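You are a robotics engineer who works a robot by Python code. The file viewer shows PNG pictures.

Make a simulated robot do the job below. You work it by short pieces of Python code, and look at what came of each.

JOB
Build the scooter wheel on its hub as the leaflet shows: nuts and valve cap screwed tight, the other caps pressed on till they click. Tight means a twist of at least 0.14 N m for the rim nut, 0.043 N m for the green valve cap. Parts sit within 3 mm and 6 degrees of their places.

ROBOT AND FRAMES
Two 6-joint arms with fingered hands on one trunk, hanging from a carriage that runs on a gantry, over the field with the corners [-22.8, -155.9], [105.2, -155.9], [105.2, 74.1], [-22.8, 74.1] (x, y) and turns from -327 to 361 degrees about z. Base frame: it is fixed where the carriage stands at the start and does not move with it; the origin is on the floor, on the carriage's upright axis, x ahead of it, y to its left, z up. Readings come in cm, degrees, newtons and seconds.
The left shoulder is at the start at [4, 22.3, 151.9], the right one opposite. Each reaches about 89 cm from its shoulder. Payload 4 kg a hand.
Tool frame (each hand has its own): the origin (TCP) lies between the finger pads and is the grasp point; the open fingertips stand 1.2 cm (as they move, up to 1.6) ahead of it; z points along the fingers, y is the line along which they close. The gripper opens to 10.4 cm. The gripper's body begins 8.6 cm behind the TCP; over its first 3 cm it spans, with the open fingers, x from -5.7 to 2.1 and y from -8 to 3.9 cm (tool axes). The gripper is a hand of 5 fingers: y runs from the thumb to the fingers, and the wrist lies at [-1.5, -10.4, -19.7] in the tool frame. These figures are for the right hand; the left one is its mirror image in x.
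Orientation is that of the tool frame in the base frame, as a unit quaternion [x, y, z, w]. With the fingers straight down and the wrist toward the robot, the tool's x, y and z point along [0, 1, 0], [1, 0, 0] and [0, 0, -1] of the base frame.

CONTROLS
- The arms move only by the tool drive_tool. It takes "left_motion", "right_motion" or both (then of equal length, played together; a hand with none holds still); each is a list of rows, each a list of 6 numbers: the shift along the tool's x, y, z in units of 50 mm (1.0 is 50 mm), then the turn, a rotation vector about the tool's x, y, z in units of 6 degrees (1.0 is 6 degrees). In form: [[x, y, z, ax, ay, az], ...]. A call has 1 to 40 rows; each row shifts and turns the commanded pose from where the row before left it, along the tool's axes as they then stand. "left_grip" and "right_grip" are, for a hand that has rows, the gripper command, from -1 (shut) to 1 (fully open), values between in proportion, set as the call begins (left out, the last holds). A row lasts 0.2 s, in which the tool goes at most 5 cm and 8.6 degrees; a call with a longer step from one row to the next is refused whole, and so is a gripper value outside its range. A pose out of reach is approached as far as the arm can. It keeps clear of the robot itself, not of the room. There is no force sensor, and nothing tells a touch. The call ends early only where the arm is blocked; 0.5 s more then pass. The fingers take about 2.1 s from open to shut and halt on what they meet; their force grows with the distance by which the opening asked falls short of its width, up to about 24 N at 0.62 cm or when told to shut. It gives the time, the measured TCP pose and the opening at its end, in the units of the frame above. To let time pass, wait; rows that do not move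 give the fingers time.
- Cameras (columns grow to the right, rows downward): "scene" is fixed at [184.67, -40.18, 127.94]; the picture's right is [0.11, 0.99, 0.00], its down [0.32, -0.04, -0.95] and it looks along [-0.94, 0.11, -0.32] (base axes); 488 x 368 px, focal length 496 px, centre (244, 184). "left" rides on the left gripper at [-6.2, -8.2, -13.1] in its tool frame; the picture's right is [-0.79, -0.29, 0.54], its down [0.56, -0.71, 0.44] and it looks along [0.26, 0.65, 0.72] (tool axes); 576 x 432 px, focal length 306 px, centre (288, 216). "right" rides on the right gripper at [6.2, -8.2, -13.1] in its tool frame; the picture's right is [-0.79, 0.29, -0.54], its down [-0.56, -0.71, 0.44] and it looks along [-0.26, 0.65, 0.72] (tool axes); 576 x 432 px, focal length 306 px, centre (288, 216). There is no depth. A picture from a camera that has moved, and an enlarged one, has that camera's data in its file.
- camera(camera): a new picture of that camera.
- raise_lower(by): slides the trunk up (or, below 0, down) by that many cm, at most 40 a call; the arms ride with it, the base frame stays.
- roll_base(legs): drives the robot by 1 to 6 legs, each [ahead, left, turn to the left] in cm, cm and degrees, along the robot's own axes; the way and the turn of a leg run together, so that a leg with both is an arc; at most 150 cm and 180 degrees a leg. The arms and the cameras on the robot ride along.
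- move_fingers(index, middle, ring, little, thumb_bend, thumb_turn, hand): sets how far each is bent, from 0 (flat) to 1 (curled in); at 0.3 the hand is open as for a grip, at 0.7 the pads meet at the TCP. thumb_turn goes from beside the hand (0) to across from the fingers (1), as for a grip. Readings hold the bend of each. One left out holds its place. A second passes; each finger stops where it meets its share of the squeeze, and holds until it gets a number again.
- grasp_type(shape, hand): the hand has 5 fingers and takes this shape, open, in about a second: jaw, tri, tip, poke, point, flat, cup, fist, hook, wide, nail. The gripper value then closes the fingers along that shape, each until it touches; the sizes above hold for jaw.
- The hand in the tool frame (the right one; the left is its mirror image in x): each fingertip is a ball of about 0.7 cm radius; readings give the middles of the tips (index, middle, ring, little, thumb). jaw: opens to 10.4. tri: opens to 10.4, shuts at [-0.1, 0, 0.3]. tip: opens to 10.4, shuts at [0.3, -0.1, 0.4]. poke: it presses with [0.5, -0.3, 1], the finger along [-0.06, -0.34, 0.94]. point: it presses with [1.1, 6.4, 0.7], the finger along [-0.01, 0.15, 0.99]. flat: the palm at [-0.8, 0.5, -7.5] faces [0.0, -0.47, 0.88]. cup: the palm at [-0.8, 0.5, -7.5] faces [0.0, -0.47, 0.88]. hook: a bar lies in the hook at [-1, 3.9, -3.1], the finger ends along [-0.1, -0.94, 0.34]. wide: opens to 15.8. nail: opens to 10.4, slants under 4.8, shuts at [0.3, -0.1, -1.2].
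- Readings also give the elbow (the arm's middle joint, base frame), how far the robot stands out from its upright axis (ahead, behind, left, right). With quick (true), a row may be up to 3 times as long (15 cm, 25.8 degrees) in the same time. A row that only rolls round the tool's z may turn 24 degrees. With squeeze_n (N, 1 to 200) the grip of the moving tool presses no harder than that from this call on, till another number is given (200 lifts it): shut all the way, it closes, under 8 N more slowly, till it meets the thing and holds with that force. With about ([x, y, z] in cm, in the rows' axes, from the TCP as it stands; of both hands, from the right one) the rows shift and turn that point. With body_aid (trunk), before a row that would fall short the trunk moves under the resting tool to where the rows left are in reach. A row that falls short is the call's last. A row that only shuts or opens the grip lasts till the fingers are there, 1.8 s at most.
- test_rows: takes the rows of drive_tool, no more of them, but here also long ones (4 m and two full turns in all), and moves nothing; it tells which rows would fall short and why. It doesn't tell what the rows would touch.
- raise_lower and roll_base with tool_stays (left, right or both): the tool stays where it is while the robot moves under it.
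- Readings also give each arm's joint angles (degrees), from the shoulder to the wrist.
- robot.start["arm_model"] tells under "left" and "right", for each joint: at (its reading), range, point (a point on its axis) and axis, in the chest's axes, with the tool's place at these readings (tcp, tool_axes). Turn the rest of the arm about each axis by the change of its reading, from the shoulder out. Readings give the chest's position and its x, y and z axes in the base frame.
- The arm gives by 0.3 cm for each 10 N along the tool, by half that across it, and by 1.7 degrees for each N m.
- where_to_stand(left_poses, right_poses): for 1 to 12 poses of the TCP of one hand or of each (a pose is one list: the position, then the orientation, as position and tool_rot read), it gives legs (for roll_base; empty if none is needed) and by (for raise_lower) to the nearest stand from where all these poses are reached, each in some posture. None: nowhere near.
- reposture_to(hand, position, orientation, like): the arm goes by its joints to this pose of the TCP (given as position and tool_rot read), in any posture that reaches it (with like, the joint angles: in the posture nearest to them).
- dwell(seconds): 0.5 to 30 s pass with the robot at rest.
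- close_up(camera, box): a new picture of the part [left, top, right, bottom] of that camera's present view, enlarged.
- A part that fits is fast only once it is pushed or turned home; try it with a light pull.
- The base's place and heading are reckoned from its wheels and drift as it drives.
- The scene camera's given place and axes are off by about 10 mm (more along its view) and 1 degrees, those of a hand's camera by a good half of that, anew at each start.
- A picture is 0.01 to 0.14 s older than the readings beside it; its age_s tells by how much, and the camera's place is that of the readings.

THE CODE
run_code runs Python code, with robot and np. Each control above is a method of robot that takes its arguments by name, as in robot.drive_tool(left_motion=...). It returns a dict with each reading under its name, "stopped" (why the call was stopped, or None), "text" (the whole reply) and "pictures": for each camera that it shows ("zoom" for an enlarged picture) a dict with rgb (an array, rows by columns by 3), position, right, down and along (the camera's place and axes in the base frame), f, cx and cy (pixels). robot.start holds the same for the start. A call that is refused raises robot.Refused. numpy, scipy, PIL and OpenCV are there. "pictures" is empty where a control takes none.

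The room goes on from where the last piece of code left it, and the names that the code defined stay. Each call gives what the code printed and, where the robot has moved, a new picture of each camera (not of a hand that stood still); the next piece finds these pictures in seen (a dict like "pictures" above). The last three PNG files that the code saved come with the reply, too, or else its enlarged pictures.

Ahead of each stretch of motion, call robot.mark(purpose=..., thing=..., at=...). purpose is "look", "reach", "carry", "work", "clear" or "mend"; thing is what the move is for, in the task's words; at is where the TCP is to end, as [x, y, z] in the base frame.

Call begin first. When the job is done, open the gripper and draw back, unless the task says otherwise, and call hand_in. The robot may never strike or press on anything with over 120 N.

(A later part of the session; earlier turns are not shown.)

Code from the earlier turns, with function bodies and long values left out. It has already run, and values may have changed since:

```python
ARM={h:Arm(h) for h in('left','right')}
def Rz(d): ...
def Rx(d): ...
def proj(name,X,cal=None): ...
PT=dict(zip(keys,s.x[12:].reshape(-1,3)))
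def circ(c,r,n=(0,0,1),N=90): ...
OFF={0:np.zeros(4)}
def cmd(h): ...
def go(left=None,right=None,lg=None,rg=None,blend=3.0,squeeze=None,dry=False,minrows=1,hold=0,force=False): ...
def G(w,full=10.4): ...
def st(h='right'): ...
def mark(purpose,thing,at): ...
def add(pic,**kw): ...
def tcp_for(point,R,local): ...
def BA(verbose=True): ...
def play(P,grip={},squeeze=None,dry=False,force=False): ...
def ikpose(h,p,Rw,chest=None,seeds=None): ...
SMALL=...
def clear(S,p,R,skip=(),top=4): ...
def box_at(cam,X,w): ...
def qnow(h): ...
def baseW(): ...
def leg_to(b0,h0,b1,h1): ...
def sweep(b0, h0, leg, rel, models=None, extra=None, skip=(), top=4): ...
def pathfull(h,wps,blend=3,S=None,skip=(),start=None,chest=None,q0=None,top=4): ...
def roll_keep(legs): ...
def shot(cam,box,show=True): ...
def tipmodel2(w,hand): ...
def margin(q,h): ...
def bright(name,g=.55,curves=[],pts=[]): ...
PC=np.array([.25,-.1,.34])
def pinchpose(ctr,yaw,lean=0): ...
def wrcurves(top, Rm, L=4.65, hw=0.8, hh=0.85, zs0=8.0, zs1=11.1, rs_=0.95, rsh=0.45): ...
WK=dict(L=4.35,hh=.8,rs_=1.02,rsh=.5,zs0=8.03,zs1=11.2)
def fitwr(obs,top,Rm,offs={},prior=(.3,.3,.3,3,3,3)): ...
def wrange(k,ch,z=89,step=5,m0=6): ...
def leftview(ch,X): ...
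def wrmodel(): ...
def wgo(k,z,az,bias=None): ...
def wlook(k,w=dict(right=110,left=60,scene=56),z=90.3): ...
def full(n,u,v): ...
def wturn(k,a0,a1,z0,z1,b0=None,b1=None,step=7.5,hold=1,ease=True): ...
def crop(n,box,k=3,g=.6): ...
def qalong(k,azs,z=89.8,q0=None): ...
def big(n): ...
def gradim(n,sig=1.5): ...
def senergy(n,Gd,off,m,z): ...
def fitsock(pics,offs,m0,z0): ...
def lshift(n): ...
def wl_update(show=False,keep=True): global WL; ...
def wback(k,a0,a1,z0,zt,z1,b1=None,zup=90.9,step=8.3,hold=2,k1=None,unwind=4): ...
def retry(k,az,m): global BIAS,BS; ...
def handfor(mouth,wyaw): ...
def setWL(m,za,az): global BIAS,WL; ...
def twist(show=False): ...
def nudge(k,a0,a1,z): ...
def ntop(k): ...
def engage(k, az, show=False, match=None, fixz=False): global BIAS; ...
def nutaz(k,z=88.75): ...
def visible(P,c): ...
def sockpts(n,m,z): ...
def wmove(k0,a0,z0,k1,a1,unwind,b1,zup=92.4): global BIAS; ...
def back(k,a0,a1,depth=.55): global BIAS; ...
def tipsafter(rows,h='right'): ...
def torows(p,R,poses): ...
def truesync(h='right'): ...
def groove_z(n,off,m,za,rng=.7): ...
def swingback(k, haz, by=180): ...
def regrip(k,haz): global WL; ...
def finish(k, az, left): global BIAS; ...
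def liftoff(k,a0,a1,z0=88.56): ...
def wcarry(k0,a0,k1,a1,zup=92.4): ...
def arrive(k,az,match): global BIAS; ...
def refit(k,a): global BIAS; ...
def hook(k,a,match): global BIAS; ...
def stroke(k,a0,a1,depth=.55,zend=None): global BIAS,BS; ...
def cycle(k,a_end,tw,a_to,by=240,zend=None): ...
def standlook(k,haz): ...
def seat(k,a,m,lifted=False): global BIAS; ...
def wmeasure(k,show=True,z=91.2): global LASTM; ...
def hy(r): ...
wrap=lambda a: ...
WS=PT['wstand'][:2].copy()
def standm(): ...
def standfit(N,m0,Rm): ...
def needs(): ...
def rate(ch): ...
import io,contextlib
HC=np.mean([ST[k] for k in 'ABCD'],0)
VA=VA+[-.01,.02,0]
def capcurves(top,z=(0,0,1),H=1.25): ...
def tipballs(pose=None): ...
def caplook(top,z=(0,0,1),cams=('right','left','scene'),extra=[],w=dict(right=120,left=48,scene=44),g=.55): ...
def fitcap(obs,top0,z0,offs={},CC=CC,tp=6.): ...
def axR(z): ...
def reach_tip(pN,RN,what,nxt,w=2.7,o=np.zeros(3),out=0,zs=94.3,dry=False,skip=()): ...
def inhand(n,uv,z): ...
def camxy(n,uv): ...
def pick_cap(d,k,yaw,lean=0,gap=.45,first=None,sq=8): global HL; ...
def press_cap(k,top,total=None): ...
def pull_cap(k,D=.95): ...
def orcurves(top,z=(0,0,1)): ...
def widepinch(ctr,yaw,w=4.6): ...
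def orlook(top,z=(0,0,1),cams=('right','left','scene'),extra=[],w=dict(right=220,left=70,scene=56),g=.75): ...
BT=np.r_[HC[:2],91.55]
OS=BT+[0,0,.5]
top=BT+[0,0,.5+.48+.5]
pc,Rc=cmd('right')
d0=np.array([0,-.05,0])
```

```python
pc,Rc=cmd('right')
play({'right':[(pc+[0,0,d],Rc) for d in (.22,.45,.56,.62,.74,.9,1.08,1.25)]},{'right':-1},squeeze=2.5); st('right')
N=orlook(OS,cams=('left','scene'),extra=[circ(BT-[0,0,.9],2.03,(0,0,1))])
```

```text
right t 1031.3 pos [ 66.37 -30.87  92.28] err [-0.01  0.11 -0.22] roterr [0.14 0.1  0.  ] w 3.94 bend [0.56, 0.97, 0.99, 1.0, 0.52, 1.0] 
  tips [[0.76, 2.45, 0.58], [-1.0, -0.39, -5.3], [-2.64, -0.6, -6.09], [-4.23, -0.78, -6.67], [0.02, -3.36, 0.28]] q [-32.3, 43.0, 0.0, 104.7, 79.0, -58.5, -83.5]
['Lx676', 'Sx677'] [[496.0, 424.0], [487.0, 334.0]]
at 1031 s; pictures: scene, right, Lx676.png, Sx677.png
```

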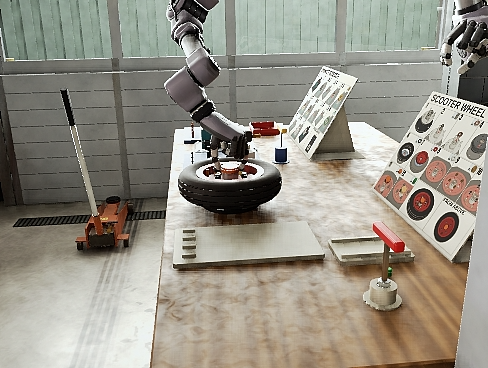

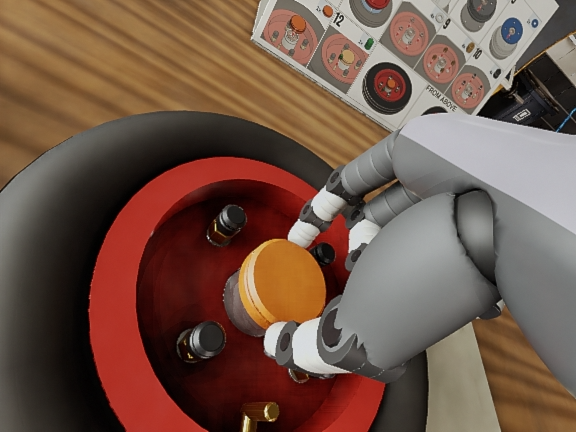

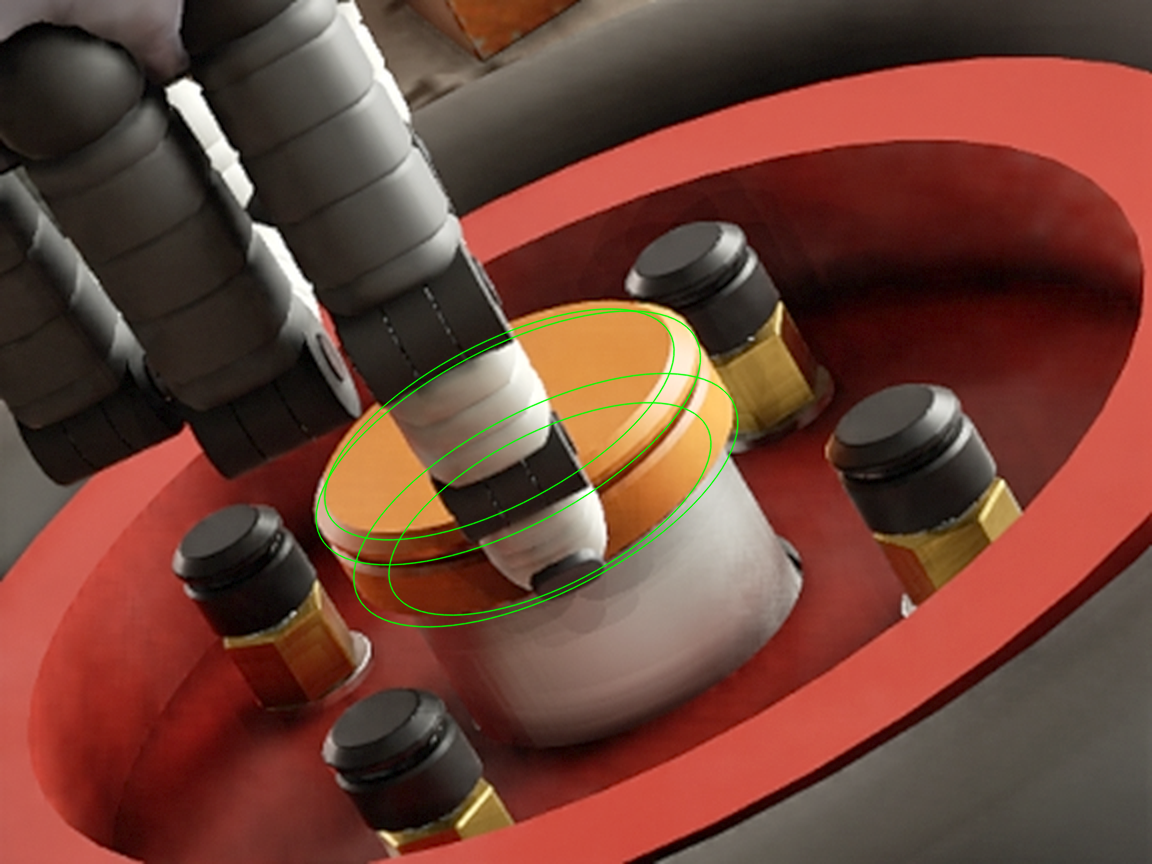

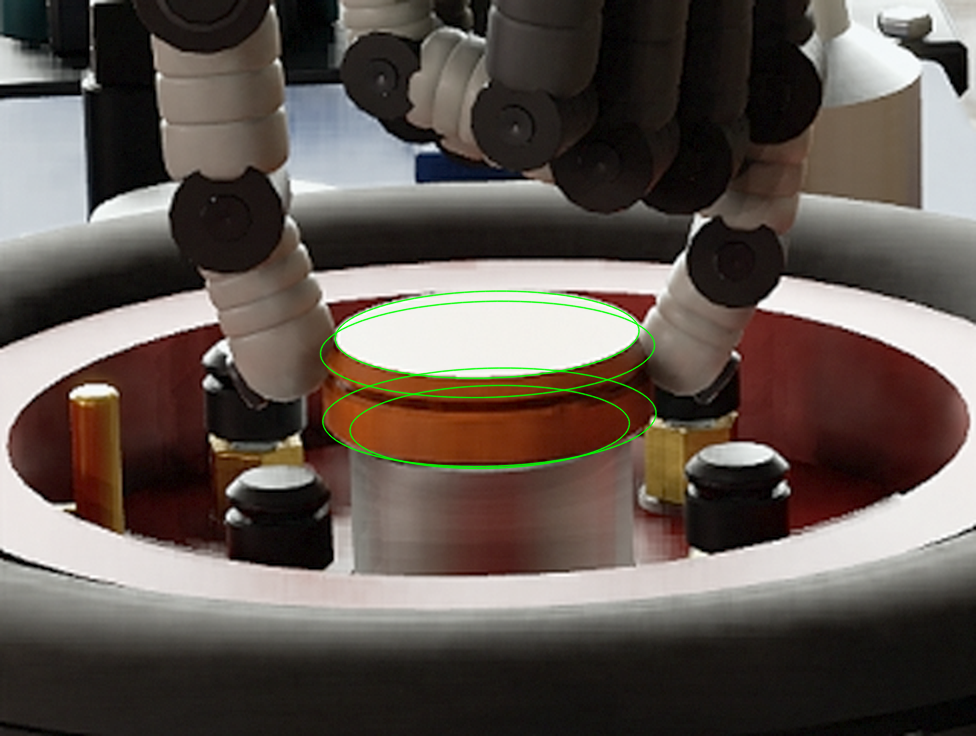

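```python
SMALL['orangeOn']=(HC[:2],2.42,92.06)
GT=PT['green'].copy(); SMALL['green']=(GT[:2],.65,83.33); print(GT)
for y in range(-120,181,15):
    p_,R_=pinchpose(GT-[0,0,.4],y); print(y,clear(tipmodel2(2.4,'right'),p_,R_,skip=('table','green'),top=3))
def q5scan(ch,lo=-135,hi=135):
    c=np.array(ch[:3],float);C=Rz(ch[3]); a=ARM['right']; out={}
    for sg,end in((-1,lo),(1,hi)):
        q=np.array([-45,30,105,0,-25,30.])
        for y in np.arange(0,end+sg*.1,sg*15):
            p_,R_=pinchpose(np.r_[VA[:2],91.65],y); q,e=a.ik(C.T@(p_-c),C.T@R_,q,60); out[y]=(round(margin(q,'right')) if e<.05 else -99,q.round())
    Q=np.array([out[y][1] for y in sorted(out)]); return [out[y][0] for y in sorted(out)],np.abs(np.diff(Q,axis=0)).max(0)
for ch in [(45.2,5.6,152,0),(41.8,6.7,152,0),(38,6,152,0),(38,2,152,0),(41.8,2,152,0),(41.8,6.7,155,0),(35,4,152,0),(38,6,152,-8),(44,6,152,-8),(50,8,152,-15)]:
    print(ch,*q5scan(ch,-150,150))
```

```text
[107.27  -5.58  83.33]
-120 [(2.24, 'index', 'rest'), (2.67, 'curl', 'rails'), (2.77, 'palm', 'wrench')]
-105 [(2.4, 'wrist', 'leaflet'), (2.53, 'palm', 'wrench'), (2.7, 'curl', 'rails')]
-90 [(1.27, 'wrist', 'leaflet'), (2.04, 'palm', 'wrench'), (2.56, 'index', 'wrench')]
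-75 [(0.42, 'wrist', 'leaflet'), (1.6, 'palm', 'wrench'), (1.86, 'index', 'wrench')]
-60 [(1.26, 'palm', 'wrench'), (1.28, 'index', 'wrench'), (1.37, 'wrist', 'leaflet')]
-45 [(0.98, 'index', 'wrench'), (1.1, 'palm', 'wrench'), (2.14, 'thumb', 'rest')]
-30 [(1.12, 'index', 'wrench'), (1.16, 'palm', 'wrench'), (1.54, 'curl', 'wrench')]
-15 [(0.91, 'curl', 'wrench'), (1.0, 'palm', 'wrench'), (1.36, 'thumb', 'rest')]
0 [(0.66, 'curl', 'wrench'), (0.7, 'palm', 'wrench'), (1.19, 'thumb', 'rest')]
15 [(-0.29, 'curl', 'wrench'), (-0.19, 'palm', 'wrench'), (1.18, 'thumb', 'rest')]
30 [(-1.33, 'palm', 'wrench'), (-1.13, 'curl', 'wrench'), (1.29, 'thumb', 'rest')]
45 [(-1.5, 'palm', 'wrench'), (-0.99, 'curl', 'wrench'), (1.56, 'thumb', 'rest')]
60 [(-1.24, 'palm', 'wrench'), (0.43, 'curl', 'wrench'), (2.01, 'thumb', 'rest')]
75 [(-1.35, 'palm', 'wrench'), (1.76, 'wrist', 'wrench'), (1.97, 'curl', 'wrench')]
90 [(-1.7, 'palm', 'wrench'), (0.31, 'wrist', 'wrench'), (2.2, 'thumb', 'wrench')]
105 [(-1.63, 'palm', 'wrench'), (-0.95, 'wrist', 'wrench'), (1.35, 'thumb', 'wrench')]
120 [(-1.57, 'wrist', 'wrench'), (-1.22, 'palm', 'wrench'), (0.51, 'thumb', 'wrench')]
135 [(-1.7, 'wrist', 'wrench'), (-1.15, 'palm', 'wrench'), (-0.22, 'thumb', 'wrench')]
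150 [(-1.7, 'wrist', 'wrench'), (-1.09, 'palm', 'wrench'), (-0.56, 'thumb', 'wrench')]
165 [(-1.25, 'wrist', 'wrench'), (-0.39, 'palm', 'wrench'), (-0.22, 'thumb', 'wrench')]
180 [(0.11, 'wrist', 'wrench'), (0.51, 'thumb', 'wrench'), (0.71, 'palm', 'wrench')]
(45.2, 5.6, 152, 0) [-99, 3, 10, 19, 30, 35, 30, 26, 22, 19, 8, 3, 4, 9, 21, 29, 35, 41, 29, 18, 8] [ 6.  9.  4. 40. 15. 43.]
(41.8, 6.7, 152, 0) [-99, 3, 10, 19, 29, 40, 36, 31, 27, 21, 11, 7, 8, 14, 27, 36, 43, 37, 24, 14, 5] [ 7.  8.  5. 36. 15. 38.]
(38, 6, 152, 0) [-99, 3, 10, 18, 28, 38, 42, 37, 34, 25, 17, 14, 15, 21, 32, 44, 46, 32, 20, 10, 3] [ 7.  7.  5. 30. 15. 32.]
(38, 2, 152, 0) [-99, 2, 9, 18, 27, 30, 36, 38, 34, 27, 20, 18, 19, 23, 33, 42, 47, 33, 21, 10, 2] [ 7.  7.  5. 25. 14. 27.]
(41.8, 2, 152, 0) [-99, 1, 9, 18, 29, 31, 36, 32, 28, 24, 16, 13, 13, 18, 27, 34, 41, 38, 25, 13, 4] [ 7.  8.  4. 28. 15. 29.]
(41.8, 6.7, 155, 0) [4, 8, 15, 24, 33, 42, 38, 34, 28, 16, 8, 7, 10, 18, 31, 41, 48, 35, 24, 15, 8] [ 7.  8.  5. 37. 14. 40.]
(35, 4, 152, 0) [-99, 3, 10, 18, 27, 37, 45, 43, 38, 29, 22, 19, 21, 26, 37, 49, 43, 30, 18, 9, 2] [ 7.  6.  5. 25. 14. 27.]
(38, 6, 152, -8) [1, 7, 14, 22, 28, 31, 37, 44, 35, 28, 25, 25, 28, 36, 48, 46, 33, 21, 12, 4, -99] [ 7.  6.  6. 23. 13. 24.]
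(44, 6, 152, -8) [-99, 5, 13, 23, 32, 36, 39, 35, 31, 23, 18, 17, 20, 27, 39, 45, 40, 27, 15, 6, -99] [ 7.  7.  5. 26. 14. 28.]
(50, 8, 152, -15) [2, 9, 18, 28, 33, 38, 36, 33, 26, 19, 16, 17, 22, 31, 40, 47, 34, 22, 11, 2, -99] [ 7.  7.  4. 26. 14. 28.]
at 1031 s; pictures: none, as the robot has not moved
```

```python
for y,l in ((-30,-5),(-15,-5),(0,-5),(-15,-8),(0,-8),(15,-10),(30,-15),(-30,0)):
    p_,R_=pinchpose(GT-[0,0,.4],y,l); print(y,l,clear(tipmodel2(2.4,'right'),p_,R_,skip=('table','green'),top=3))
b0,h0=baseW(); C0=Rz(h0); pl,Rl=cmd('left'); relL=(C0.T@(pl-b0),C0.T@Rl,qnow('left')); print(relL[0])
res=[]
for y,l in ((-15,-6),(0,-8)):
    p_,R_=pinchpose(GT-[0,0,.4],y,l)
    for bx in (58,64,70,76):
        for by in (4,10,16,22):
            for hd in (0,10,20):
                e,q=ikpose('right',p_,R_,(bx,by,152,hd)); 
                if e<.05:
                    e2,q2=ikpose('right',p_+[0,0,13],R_,(bx,by,152,hd),seeds=[q]); m_=min(margin(q,'right'),margin(q2,'right'))
                    if m_>8: res.append((round(m_),y,bx,by,hd,q.tolist(),sweep(np.array([bx,by,152.]),hd,[.01,0,.01],{'left':relL},top=1)))
for r_ in sorted(res,key=lambda r:-r[0]+.3*np.hypot(r[2]-44,r[3]-5)+.15*r[4])[:14]: print(r_)
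```

```text
-30 -5 [(1.33, 'curl', 'wrench'), (1.42, 'palm', 'wrench'), (1.61, 'index', 'wrench')]
-15 -5 [(1.1, 'curl', 'wrench'), (1.25, 'palm', 'wrench'), (1.35, 'thumb', 'rest')]
0 -5 [(0.65, 'curl', 'wrench'), (0.76, 'palm', 'wrench'), (1.16, 'thumb', 'rest')]
-15 -8 [(1.34, 'thumb', 'rest'), (1.35, 'curl', 'wrench'), (1.43, 'palm', 'wrench')]
0 -8 [(0.73, 'curl', 'wrench'), (0.91, 'palm', 'wrench'), (1.13, 'thumb', 'rest')]
15 -10 [(0.06, 'curl', 'wrench'), (0.3, 'palm', 'wrench'), (1.04, 'thumb', 'rest')]
30 -15 [(-0.17, 'curl', 'wrench'), (0.59, 'palm', 'wrench'), (1.01, 'thumb', 'rest')]
-30 0 [(1.12, 'index', 'wrench'), (1.16, 'palm', 'wrench'), (1.54, 'curl', 'wrench')]
[ 34.84  12.03 -34.97]
(32, -15, 58, 16, 20, [-5.0, 2.0, 61.0, -52.0, -42.0, 84.0], [(13.87, 'left', 'thumb', 'leaflet')])
(31, -15, 58, 22, 20, [-7.0, 8.0, 62.0, -45.0, -39.0, 83.0], [(16.9, 'left', 'fing', 'leaflet')])
(32, -15, 64, 22, 20, [-17.0, 7.0, 70.0, -49.0, -40.0, 86.0], [(16.9, 'left', 'fing', 'leaflet')])
(27, -15, 58, 22, 10, [1.0, 2.0, 55.0, -52.0, -35.0, 77.0], [(14.35, 'left', 'fing', 'leaflet')])
(31, -15, 70, 22, 20, [-25.0, 5.0, 76.0, -54.0, -39.0, 91.0], [(16.9, 'left', 'fing', 'leaflet')])
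(26, -15, 64, 22, 10, [-9.0, 1.0, 65.0, -53.0, -36.0, 77.0], [(14.35, 'left', 'fing', 'leaflet')])
(24, 0, 58, 16, 20, [-7.0, 4.0, 63.0, -51.0, -32.0, 72.0], [(13.87, 'left', 'thumb', 'leaflet')])
(24, 0, 64, 16, 20, [-17.0, 2.0, 71.0, -55.0, -32.0, 76.0], [(13.87, 'left', 'thumb', 'leaflet')])
(22, -15, 64, 16, 20, [-14.0, -0.0, 69.0, -55.0, -43.0, 86.0], [(13.87, 'left', 'thumb', 'leaflet')])
(21, 0, 58, 22, 20, [-10.0, 11.0, 63.0, -44.0, -29.0, 72.0], [(16.9, 'left', 'fing', 'leaflet')])
(21, 0, 64, 22, 20, [-19.0, 9.0, 71.0, -49.0, -29.0, 77.0], [(16.9, 'left', 'fing', 'leaflet')])
(18, 0, 58, 22, 10, [-1.0, 4.0, 57.0, -47.0, -26.0, 61.0], [(14.35, 'left', 'fing', 'leaflet')])
(20, -15, 70, 22, 10, [-18.0, 0.0, 72.0, -56.0, -35.0, 81.0], [(14.38, 'left', 'fing', 'leaflet')])
(23, -15, 76, 22, 20, [-33.0, 3.0, 79.0, -61.0, -37.0, 98.0], [(12.59, 'left', 'wrist', 'pole2')])
at 1031 s; pictures: none, as the robot has not moved
```

```python
Gb,Gh=np.array([60,18,b0[2]]),16.
YG,LG=-24,-5
pN,RN=pinchpose(GT-[0,0,.4],YG,LG); pA=pN+[0,0,15]
print(ikpose('right',pN,RN,(*Gb,Gh)),ikpose('right',pA,RN,(*Gb,Gh)))
CG=Rz(Gh); relp,relR=CG.T@(pA-Gb),CG.T@RN; pT,RT=b0+C0@relp,C0@relR; print(pT)
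pc,Rc=cmd('right'); Wr=[(pc+[0,0,2.5],Rc,1.8),(pT,RT,4)]
Q=pathfull('right',Wr,[1.5,1],tipmodel2(5,'right'),skip=('orangeOn','post'),top=4); print(Q[-1])
leg=leg_to(b0,h0,Gb,Gh); print(leg,sweep(b0,h0,leg,{'right':(relp,relR,Q[-1]),'left':relL},{'right':tipmodel2(5,'right')},top=5))
```

```text
(0.0, array([ -4.,   0.,  61., -53., -46.,  88.])) (0.0, array([-10.,  -2.,  98., -40., -68.,  62.]))
[ 83.66 -30.51  98.29]
right rows 21 ikerr 0 qmin [-39.  -2.  98. -40. -68. -82.] qmax [-10.  49. 116.  80. -37.  62.] [(1.87, 'index', 'nA'), (1.97, 'thumb', 'valve'), (2.11, 'thumb', 'nC'), (3.49, 'index', 'studs')]
[-10.4   -1.87  98.02 -40.34 -67.81  61.9 ]
[16.62, 10.33, 16.22] [(3.31, 'right', 'index', 'wrench'), (5.34, 'left', 'thumb', 'leaflet'), (6.57, 'right', 'curl', 'wrench'), (7.13, 'right', 'thumb', 'tyre'), (7.59, 'right', 'thumb', 'wrench')]
at 1031 s; pictures: none, as the robot has not moved
```

```python
mark('clear','orange cap',pc+[0,0,3]); go(right=Wr,blend=[1.5,1],rg=G(5.4),squeeze=200); st('right')
# the wheel, seen from where the cameras are
nw=shot('left',box_at('left',np.r_[HC[:2],90.8],80),False); bright(nw,.8,[circ(VA,.37,(0,0,1))])
mark('reach','green valve cap',pN)
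r=roll_keep([leg]); print(r['stopped']); truesync('right'); st('right'); print(baseW())
nr=shot('right',box_at('right',GT+[2,-1,3],240),False)
WH=np.r_[WS,93.75]
bright(nr,.8,[circ(GT,.45,(0,0,1)),circ(PT['wstand'],2.2,(0,0,1))]+wrcurves(WH,Rz(0),**{**WK,'zs0':8.15,'zs1':11.43})); print(nr,proj(nr,GT))
```

```text
right t 1036.0 pos [ 83.71 -30.53  98.24] err [ 0.05 -0.02 -0.05] roterr [-0.06 -0.29 -0.09] w 5.56 bend [0.49, 0.93, 0.95, 0.97, 0.48, 1.0] 
  tips [[0.85, 3.31, 0.41], [-1.03, -0.35, -4.66], [-2.62, -0.68, -5.63], [-4.15, -0.9, -6.33], [-0.01, -3.54, 0.35]] q [-10.5, -1.8, 0.0, 97.6, -40.5, -67.4, 62.6]
base [59.98, 18.28, 15.3] chest [60.05, 18.07, 151.93]
None
true - tracked [-0.11  0.02 -0.08] [ 0.   -0.05 -0.09]
right t 1037.8 pos [107.05  -6.17  98.19] err [ 0.1  -0.05 -0.03] roterr [ 0.01 -0.04  0.03] w 5.56 bend [0.49, 0.93, 0.95, 0.97, 0.48, 1.0] 
  tips [[0.85, 3.31, 0.41], [-1.03, -0.35, -4.66], [-2.62, -0.68, -5.63], [-4.15, -0.9, -6.33], [-0.01, -3.54, 0.35]] q [-10.5, -1.8, 0.0, 97.7, -40.4, -67.5, 62.3]
(array([ 59.92,  18.22, 151.93]), np.float64(15.566709791331169))
Rx679 [467.08 605.61]
at 1038 s; pictures: scene, right, left, Lx678.png, Rx679.png
```

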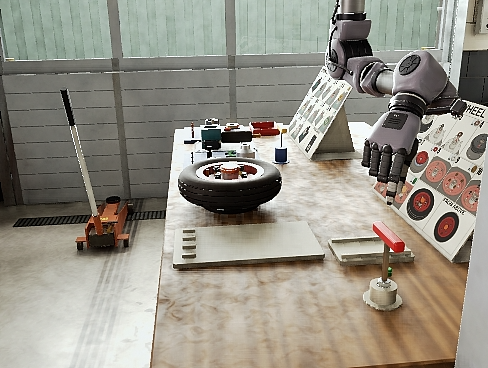

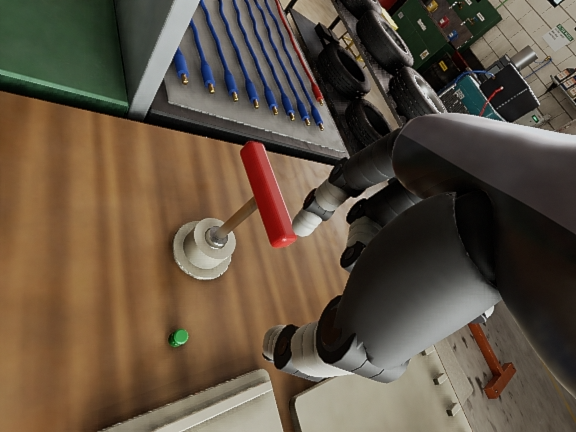

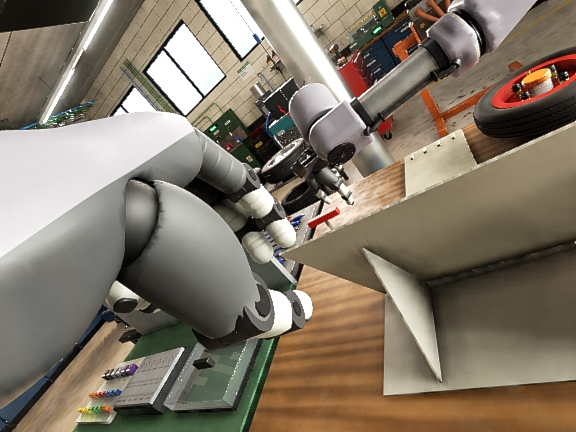

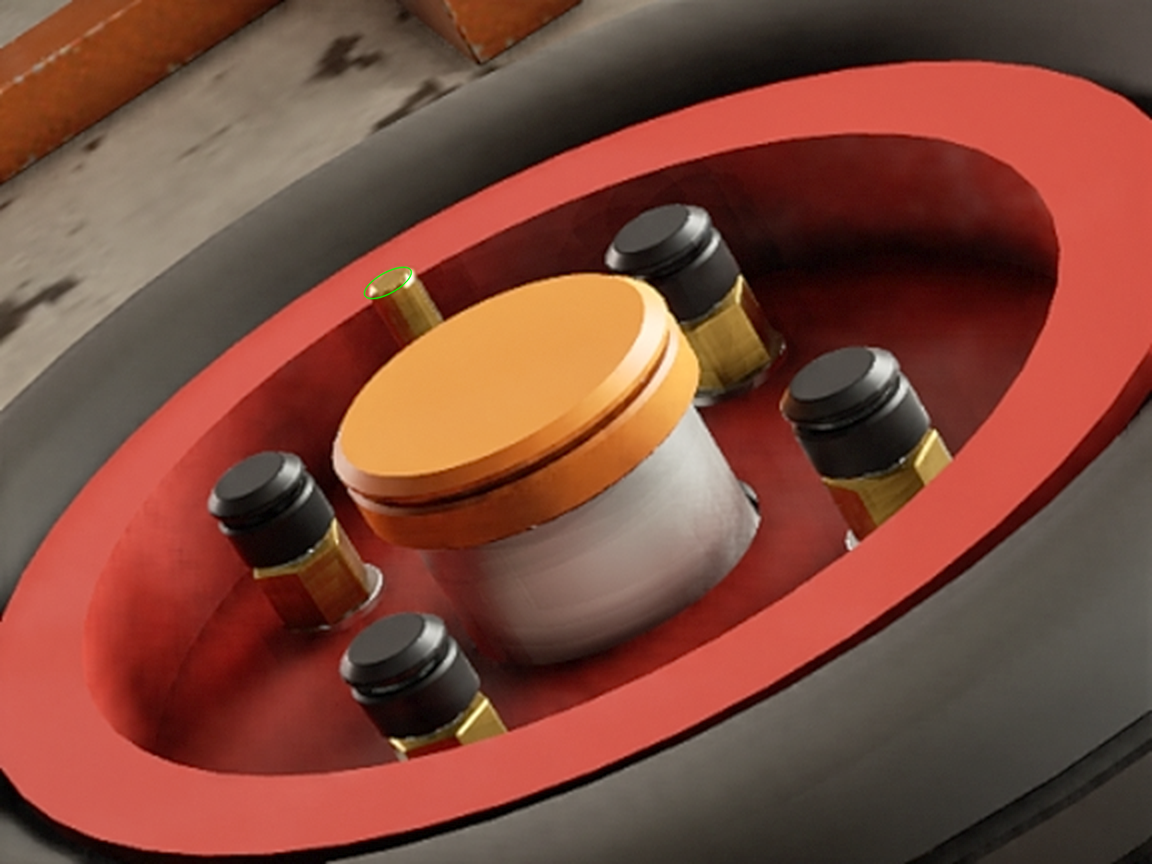

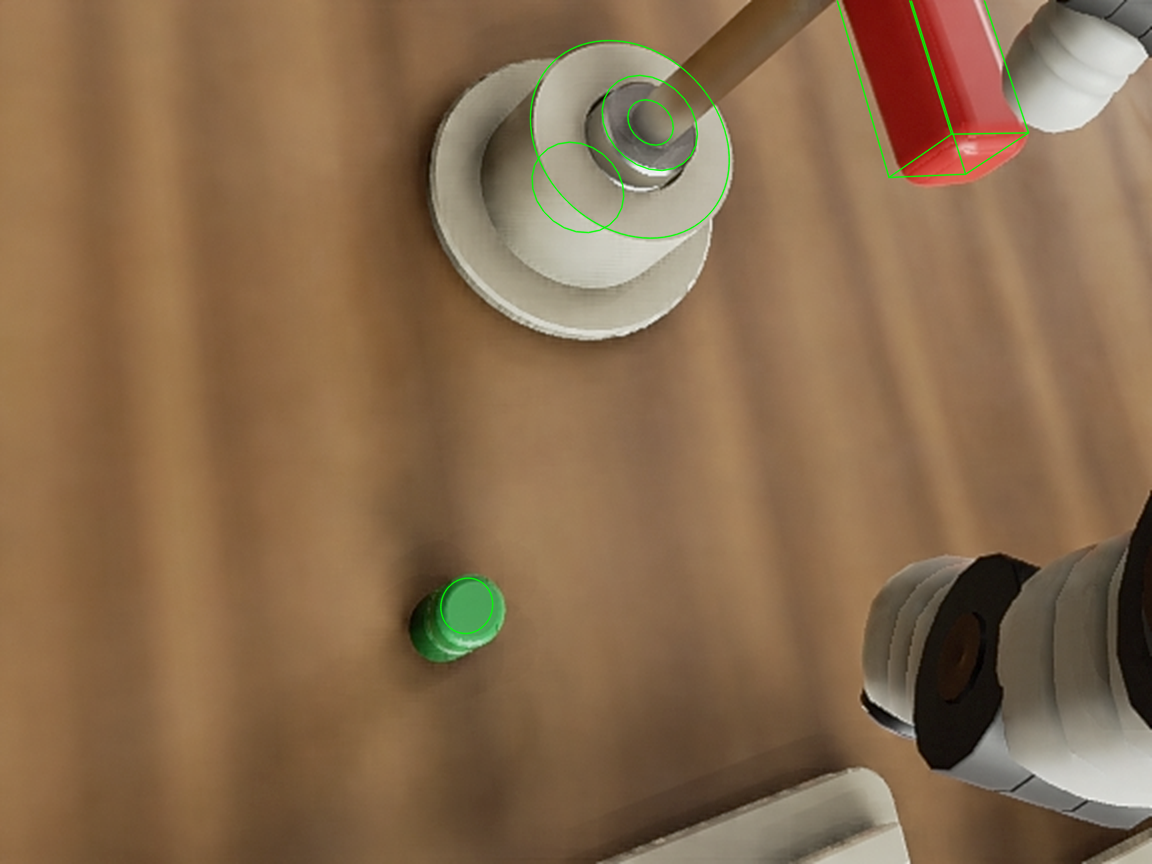

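```python
add(nr,green=(473,607),wstand=(633,140))
with contextlib.redirect_stdout(io.StringIO()) as f: BA(False)
print(f.getvalue(),OFF[21],PT['green']); GT=PT['green'].copy()
CG_={'t':(0,.43),'c':(.2,.6),'s':(.55,.6),'b':(1.33,.6)}
def grcurves(top,z=(0,0,1)):
    z=np.array(z,float); return [circ(top-z*d,r,z) for d,r in CG_.values()]
n1=shot('right',box_at('right',GT-[0,0,.6],48),False); bright(n1,.8,grcurves(GT))
n2=shot('scene',box_at('scene',GT-[0,0,.6],40),False); bright(n2,.8,grcurves(GT))
for out in (0,1.5):
    pN,RN=pinchpose(GT-[0,0,.38],YG,LG); o=np.array([-.6,.8,0]); pc,Rc=cmd('right')
    Wr=[(pN+o*out+[0,0,12],RN,1.5),(pN+o*out+[0,0,4],RN,2),(pN+[0,0,1.0],RN,1.2),(pN,RN,1)]
    pathfull('right',Wr,[2,2,.5,1],tipmodel2(2.5,'right'),skip=('table',),top=6)
```

```text
big d4 rib2b [0.9  2.51]
  tip b2 [-0.05, -2.72, 0.27] [ 0.11 -0.11]
 [ 0.22  0.68  0.   -0.51] [107.27  -5.59  83.33]
right rows 10 ikerr 0 qmin [-11.  -2.  60. -53. -67.  62.] qmax [ -4.   0.  97. -40. -45.  88.] [(0.59, 'thumb', 'green'), (0.67, 'index', 'green'), (0.81, 'curl', 'wrench'), (0.98, 'index', 'wrench'), (1.32, 'palm', 'wrench'), (5.74, 'thumb', 'wrench')]
right rows 11 ikerr 0 qmin [-11.  -3.  60. -53. -67.  62.] qmax [ -4.   0.  97. -41. -45.  88.] [(0.59, 'thumb', 'green'), (0.67, 'index', 'green'), (1.16, 'curl', 'wrench'), (2.09, 'index', 'wrench'), (3.05, 'palm', 'wrench'), (6.55, 'thumb', 'wrench')]
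at 1038 s; pictures: Rx680.png, Sx681.png
```

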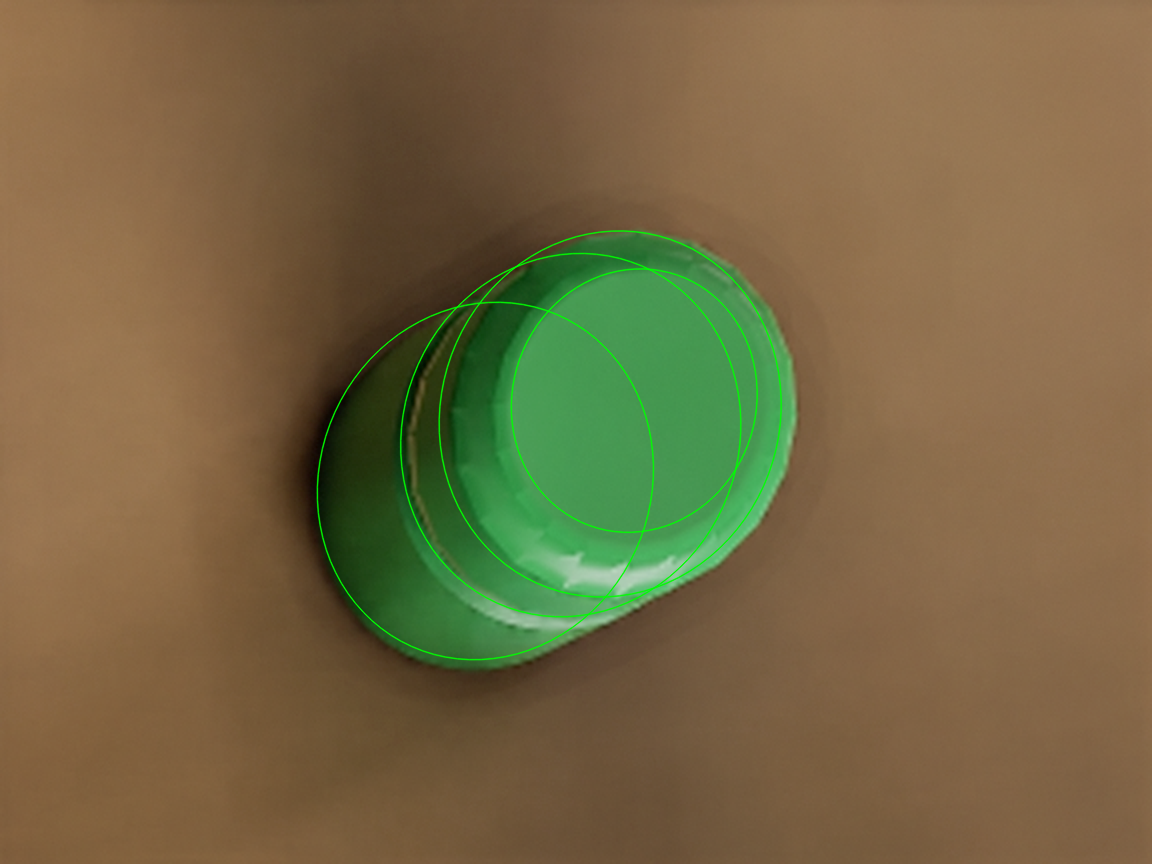

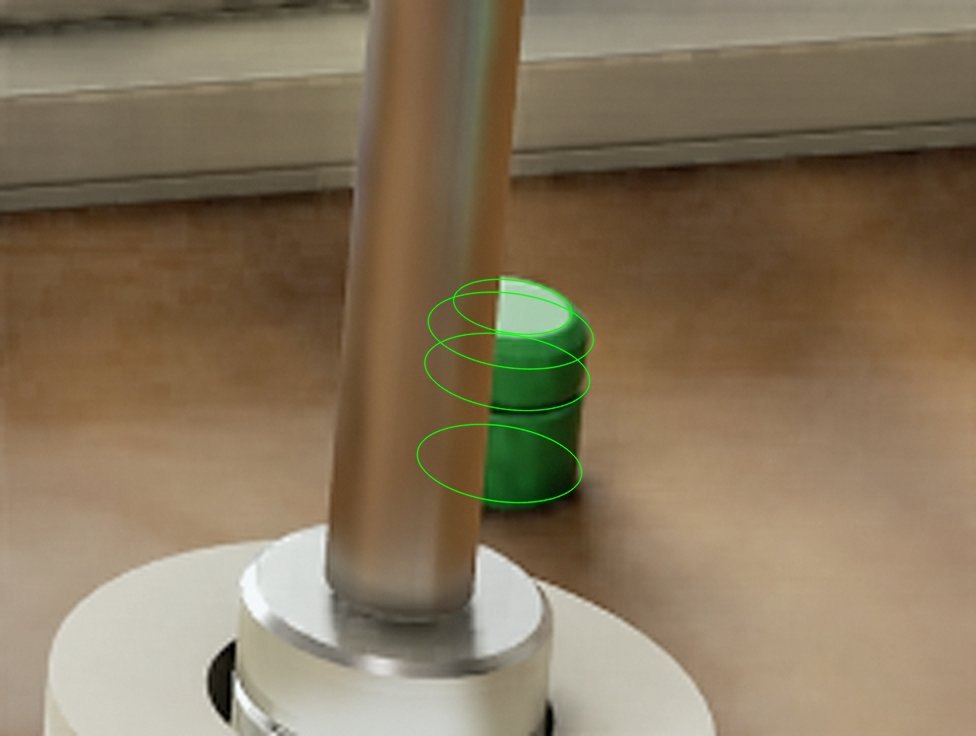

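```python
CG_={'t':(0,.47),'c':(.13,.6),'s':(.58,.6),'b':(1.38,.6)}
GT=np.r_[GT[:2],83.38]
pN,RN=pinchpose(GT-[0,0,.38],YG,LG); out=1.5
Wr=[(pN+o*out+[0,0,12],RN,1.2),(pN+o*out+[0,0,4],RN,2),(pN+[0,0,1.3],RN,1.2),(pN,RN,.8)]
go(right=Wr,blend=[2,2,.5,1],rg=G(2.4),hold=1); st('right'); I_,T_=tipballs(); print(I_,T_,(I_+T_)/2-GT)
def grlook(top,z=(0,0,1),cams=('right','left','scene'),extra=[],w=dict(right=110,left=44,scene=40),g=.75):
    N=[shot(c,box_at(c,top-np.array(z)*.7,w[c]),False) for c in cams]
    for n in N: bright(n,g,grcurves(top,z)+extra)
    print(N,[proj(n,top).round().tolist() for n in N]); return N
N=grlook(GT,cams=('right','scene')); print([(proj(n,I_).round(),proj(n,T_).round()) for n in N])
```

```text
right t 1040.5 pos [107.2   -5.82  83.43] err [ 0.02 -0.01  0.07] roterr [-0.15  0.01 -0.14] w 2.33 bend [0.61, 0.93, 0.95, 0.96, 0.6, 1.0] 
  tips [[0.67, 1.76, 0.39], [-1.03, -0.35, -4.66], [-2.71, -0.72, -5.48], [-4.18, -0.88, -6.2], [-0.02, -1.96, 0.36]] q [-3.8, 0.0, 0.0, 60.7, -53.3, -45.5, 87.7]
[109.    -6.44  83.16] [105.67  -4.65  82.9 ] [ 0.06  0.04 -0.35]
['Rx682', 'Sx683'] [[674.0, 398.0], [513.0, 300.0]]
[(array([662.,  89.]), array([571., 779.])), (array([489., 446.]), array([546., 249.]))]
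at 1040 s; pictures: scene, right, Rx682.png, Sx683.png
```

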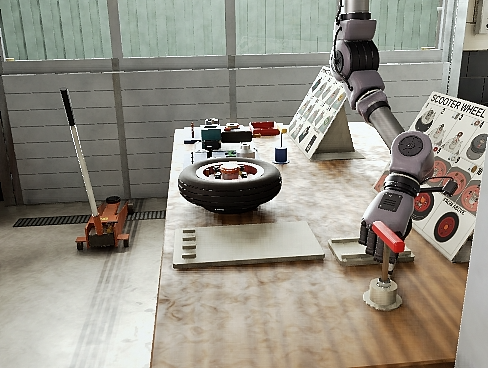

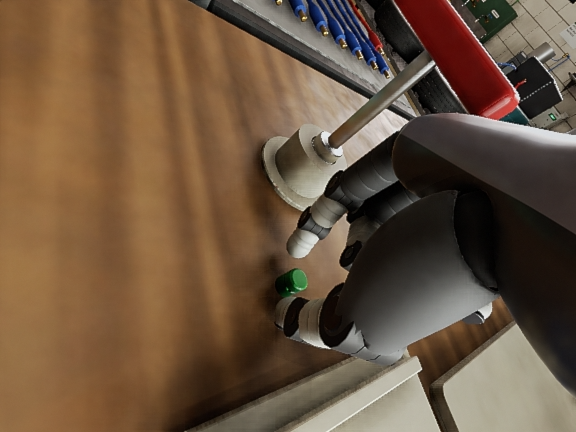

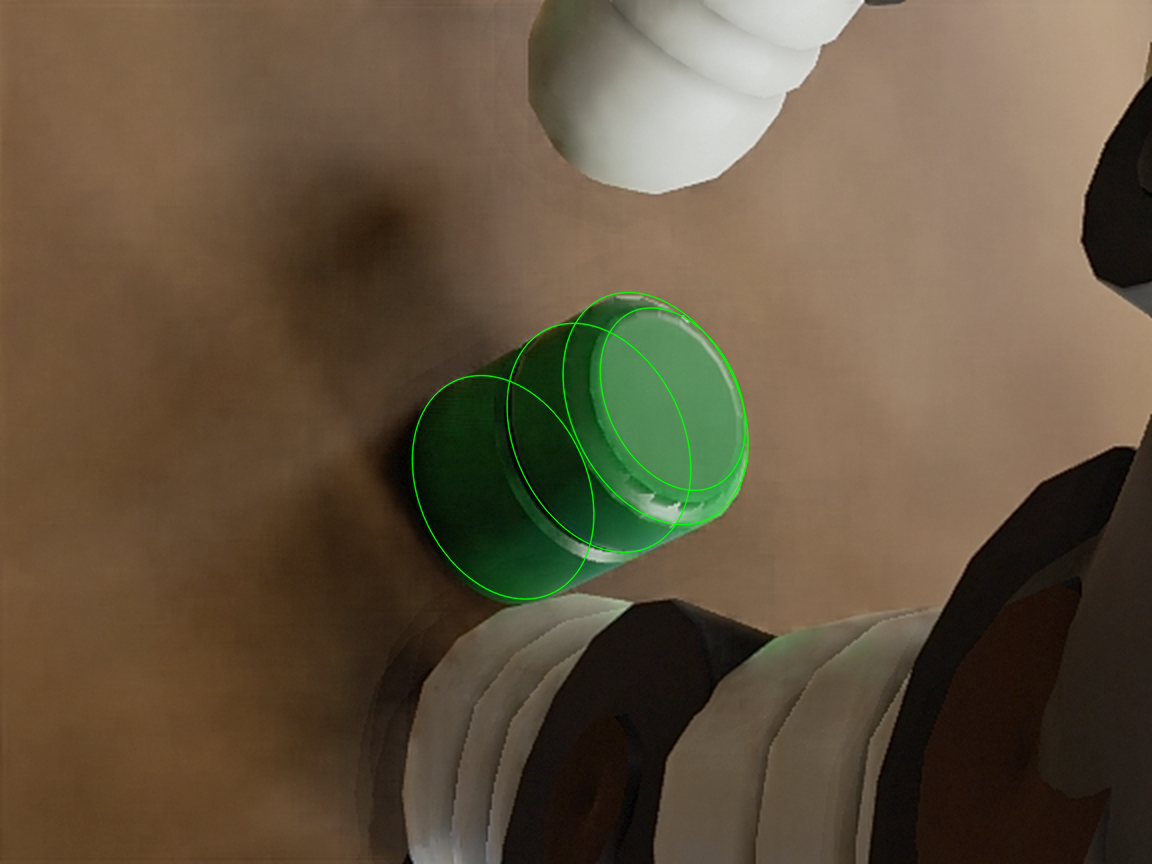

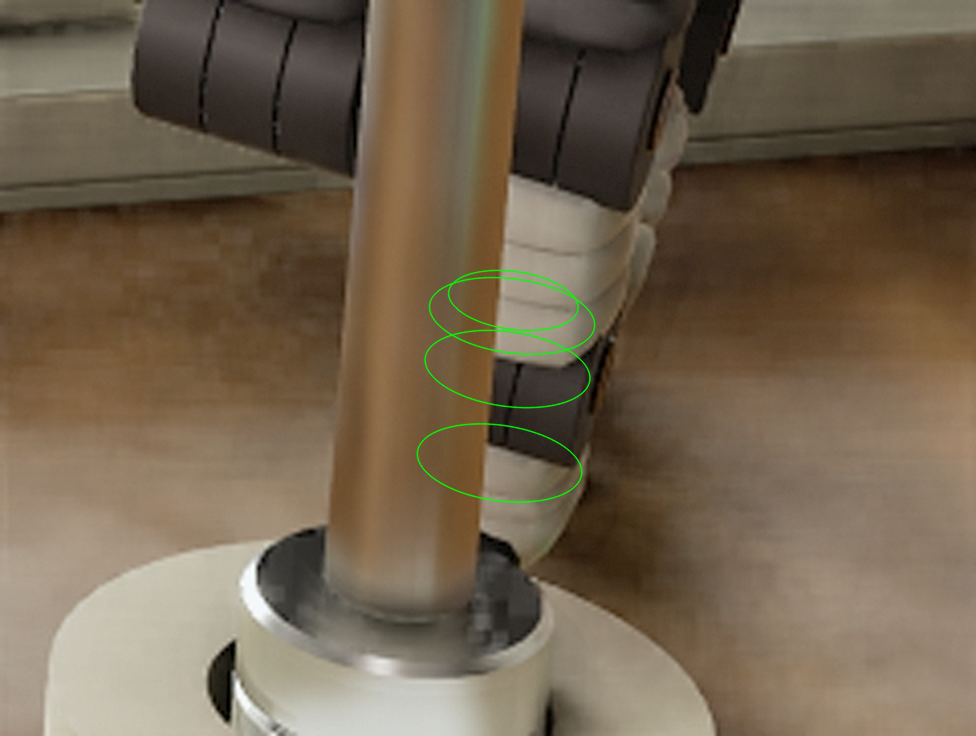

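```python
pc,Rc=cmd('right'); R1=Rc@Rx(1); p1=tcp_for(pc+Rc@np.array(PC)+[-.02,-.05,-.06],R1,PC)
go(right=[(p1,R1,.4)]); play({'right':[(p1,R1)]*6},{'right':-1},squeeze=7); st('right')
N=grlook(GT,cams=('right',))
```

```text
right t 1044.1 pos [107.25  -5.82  83.44] err [0.08 0.04 0.14] roterr [0.06 0.15 0.09] w 0.51 bend [0.69, 1.0, 1.0, 1.0, 0.67, 1.0] 
  tips [[0.55, 0.81, 0.44], [-0.96, -0.32, -5.95], [-2.74, -0.43, -6.65], [-4.33, -0.69, -7.09], [-0.14, -1.18, 0.29]] q [-3.7, 0.3, 0.0, 61.1, -51.1, -45.7, 85.9]
['Rx684'] [[650.0, 383.0]]
at 1044 s; pictures: scene, right, Rx684.png
```

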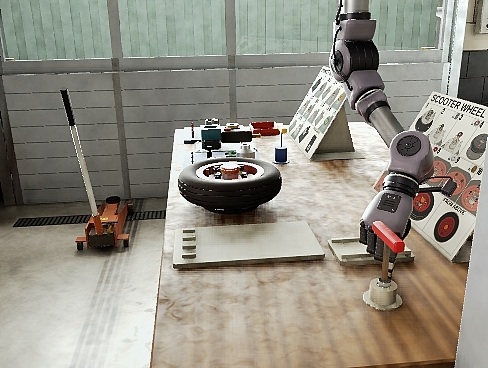

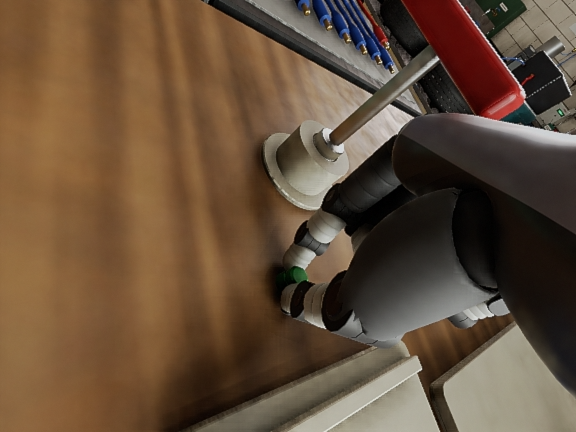

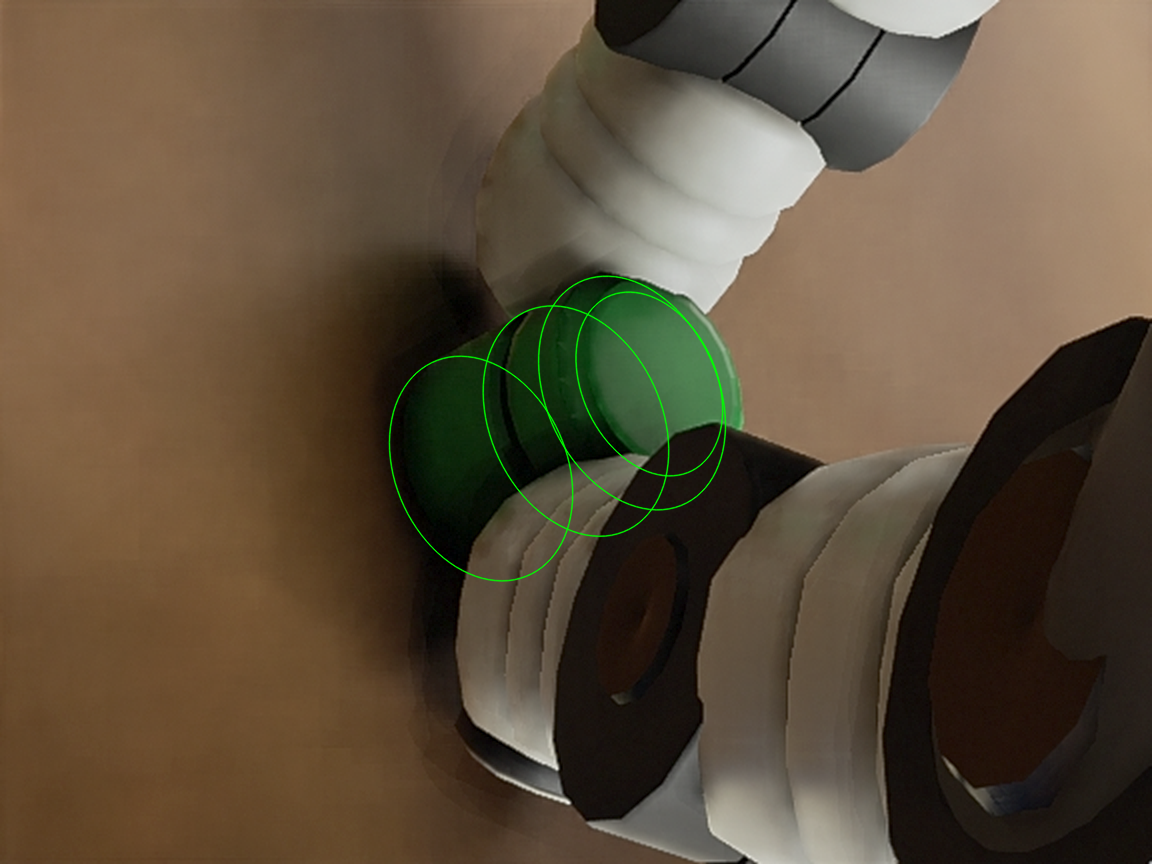

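```python
SMALL.pop('green'); HL=(R1.T@(GT+[-.03,-.06,0]-p1),R1.T); print(HL[0])
def gpose(top,yaw,Rb=None,hl=None):
    Rr=Rz(yaw-YG)@R1 if Rb is None else Rz(yaw)@Rb; return tcp_for(top,Rr,HL[0] if hl is None else hl),Rr
def vscan(ch,f,lo=-150,hi=150):
    c=np.array(ch[:3],float);C=Rz(ch[3]); a=ARM['right']; out={}
    for sg,end in((-1,lo),(1,hi)):
        q=np.array([-45,30,105,0,-25,30.])
        for y in np.arange(0,end+sg*.1,sg*10):
            p_,R_=f(y); q,e=a.ik(C.T@(p_-c),C.T@R_,q,60); out[int(y)]=(round(margin(q,'right')) if e<.05 else -99,q.round())
    return {y:out[y][0] for y in sorted(out)}
for ch in ((42,4,152,-4),(41,2,152,0),(39,3,152,-2)):
    print(ch,vscan(ch,lambda y:gpose(np.r_[VA[:2],92.3],y))); print('   ',vscan(ch,lambda y:pinchpose(np.r_[VA[:2],91.7],y)))
for y in range(-140,141,20):
    p_,R_=gpose(np.r_[VA[:2],92.05],y); print(y,clear(tipmodel2(1.0,'right'),p_,R_,skip=('valve',),top=2),clear(tipmodel2(2.1,'right'),p_,R_,skip=('valve',),top=2))
```

```text
[ 0.21 -0.07 -0.1 ]
(42, 4, 152, -4) {-150: -99, -140: -99, -130: 3, -120: 7, -110: 13, -100: 19, -90: 26, -80: 31, -70: 33, -60: 36, -50: 38, -40: 36, -30: 33, -20: 31, -10: 25, 0: 20, 10: 17, 20: 16, 30: 17, 40: 19, 50: 23, 60: 29, 70: 36, 80: 40, 90: 44, 100: 42, 110: 32, 120: 24, 130: 16, 140: 9, 150: 3}
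    {-150: -99, -140: 1, -130: 6, -120: 11, -110: 17, -100: 24, -90: 30, -80: 32, -70: 35, -60: 39, -50: 36, -40: 34, -30: 31, -20: 27, -10: 22, 0: 18, 10: 16, 20: 16, 30: 18, 40: 21, 50: 27, 60: 34, 70: 39, 80: 43, 90: 45, 100: 36, 110: 27, 120: 19, 130: 12, 140: 5, 150: 0}
(41, 2, 152, 0) {-150: -99, -140: -99, -130: 1, -120: 5, -110: 11, -100: 17, -90: 24, -80: 30, -70: 31, -60: 33, -50: 37, -40: 34, -30: 31, -20: 29, -10: 26, 0: 20, 10: 16, 20: 14, 30: 14, 40: 15, 50: 18, 60: 23, 70: 31, 80: 34, 90: 39, 100: 43, 110: 39, 120: 29, 130: 21, 140: 13, 150: 6}
    {-150: -99, -140: -99, -130: 4, -120: 9, -110: 15, -100: 21, -90: 28, -80: 30, -70: 32, -60: 36, -50: 34, -40: 32, -30: 29, -20: 28, -10: 22, 0: 17, 10: 14, 20: 14, 30: 15, 40: 17, 50: 21, 60: 28, 70: 34, 80: 38, 90: 42, 100: 42, 110: 33, 120: 24, 130: 16, 140: 9, 150: 3}
(39, 3, 152, -2) {-150: -99, -140: -99, -130: 2, -120: 6, -110: 12, -100: 18, -90: 24, -80: 30, -70: 31, -60: 34, -50: 39, -40: 39, -30: 36, -20: 33, -10: 27, 0: 23, 10: 20, 20: 18, 30: 19, 40: 20, 50: 24, 60: 30, 70: 38, 80: 42, 90: 46, 100: 41, 110: 32, 120: 24, 130: 16, 140: 9, 150: 3}
    {-150: -99, -140: 1, -130: 5, -120: 10, -110: 16, -100: 22, -90: 29, -80: 30, -70: 33, -60: 37, -50: 39, -40: 37, -30: 34, -20: 29, -10: 24, 0: 20, 10: 18, 20: 18, 30: 19, 40: 23, 50: 28, 60: 35, 70: 41, 80: 46, 90: 45, 100: 36, 110: 27, 120: 19, 130: 12, 140: 6, 150: 1}
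-140 [(0.23, 'index', 'red'), (1.19, 'index', 'tyre')] [(0.22, 'index', 'red'), (0.83, 'thumb', 'nD')]
-120 [(0.17, 'index', 'red'), (1.05, 'index', 'tyre')] [(0.22, 'index', 'red'), (0.86, 'index', 'tyre')]
-100 [(0.16, 'index', 'red'), (0.68, 'thumb', 'orangeOn')] [(0.22, 'index', 'red'), (0.3, 'thumb', 'orangeOn')]
-80 [(0.16, 'index', 'red'), (0.53, 'thumb', 'orangeOn')] [(0.1, 'thumb', 'orangeOn'), (0.22, 'index', 'red')]
-60 [(0.18, 'index', 'red'), (0.66, 'thumb', 'orangeOn')] [(0.22, 'index', 'red'), (0.36, 'thumb', 'orangeOn')]
-40 [(0.26, 'index', 'red'), (1.12, 'thumb', 'nC')] [(0.22, 'index', 'red'), (0.72, 'thumb', 'nC')]
-20 [(0.45, 'index', 'red'), (0.97, 'thumb', 'red')] [(0.32, 'index', 'red'), (0.78, 'thumb', 'nC')]
0 [(0.61, 'thumb', 'red'), (0.76, 'index', 'red')] [(0.59, 'thumb', 'red'), (0.66, 'index', 'red')]
20 [(0.34, 'thumb', 'red'), (1.08, 'index', 'nD')] [(0.22, 'thumb', 'red'), (0.95, 'index', 'nD')]
40 [(0.2, 'thumb', 'red'), (0.96, 'index', 'nD')] [(0.09, 'thumb', 'red'), (0.81, 'index', 'nD')]
60 [(0.16, 'thumb', 'red'), (0.5, 'index', 'orangeOn')] [(0.09, 'thumb', 'red'), (0.5, 'index', 'orangeOn')]
80 [(0.16, 'thumb', 'red'), (0.22, 'index', 'orangeOn')] [(0.09, 'thumb', 'red'), (0.11, 'index', 'orangeOn')]
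100 [(0.16, 'thumb', 'red'), (0.23, 'index', 'orangeOn')] [(0.09, 'thumb', 'red'), (0.14, 'index', 'orangeOn')]
120 [(0.16, 'thumb', 'red'), (0.57, 'index', 'orangeOn')] [(0.09, 'thumb', 'red'), (0.57, 'index', 'orangeOn')]
140 [(0.23, 'thumb', 'red'), (0.86, 'index', 'nC')] [(0.09, 'thumb', 'red'), (0.73, 'index', 'nC')]
at 1044 s; pictures: none, as the robot has not moved
```

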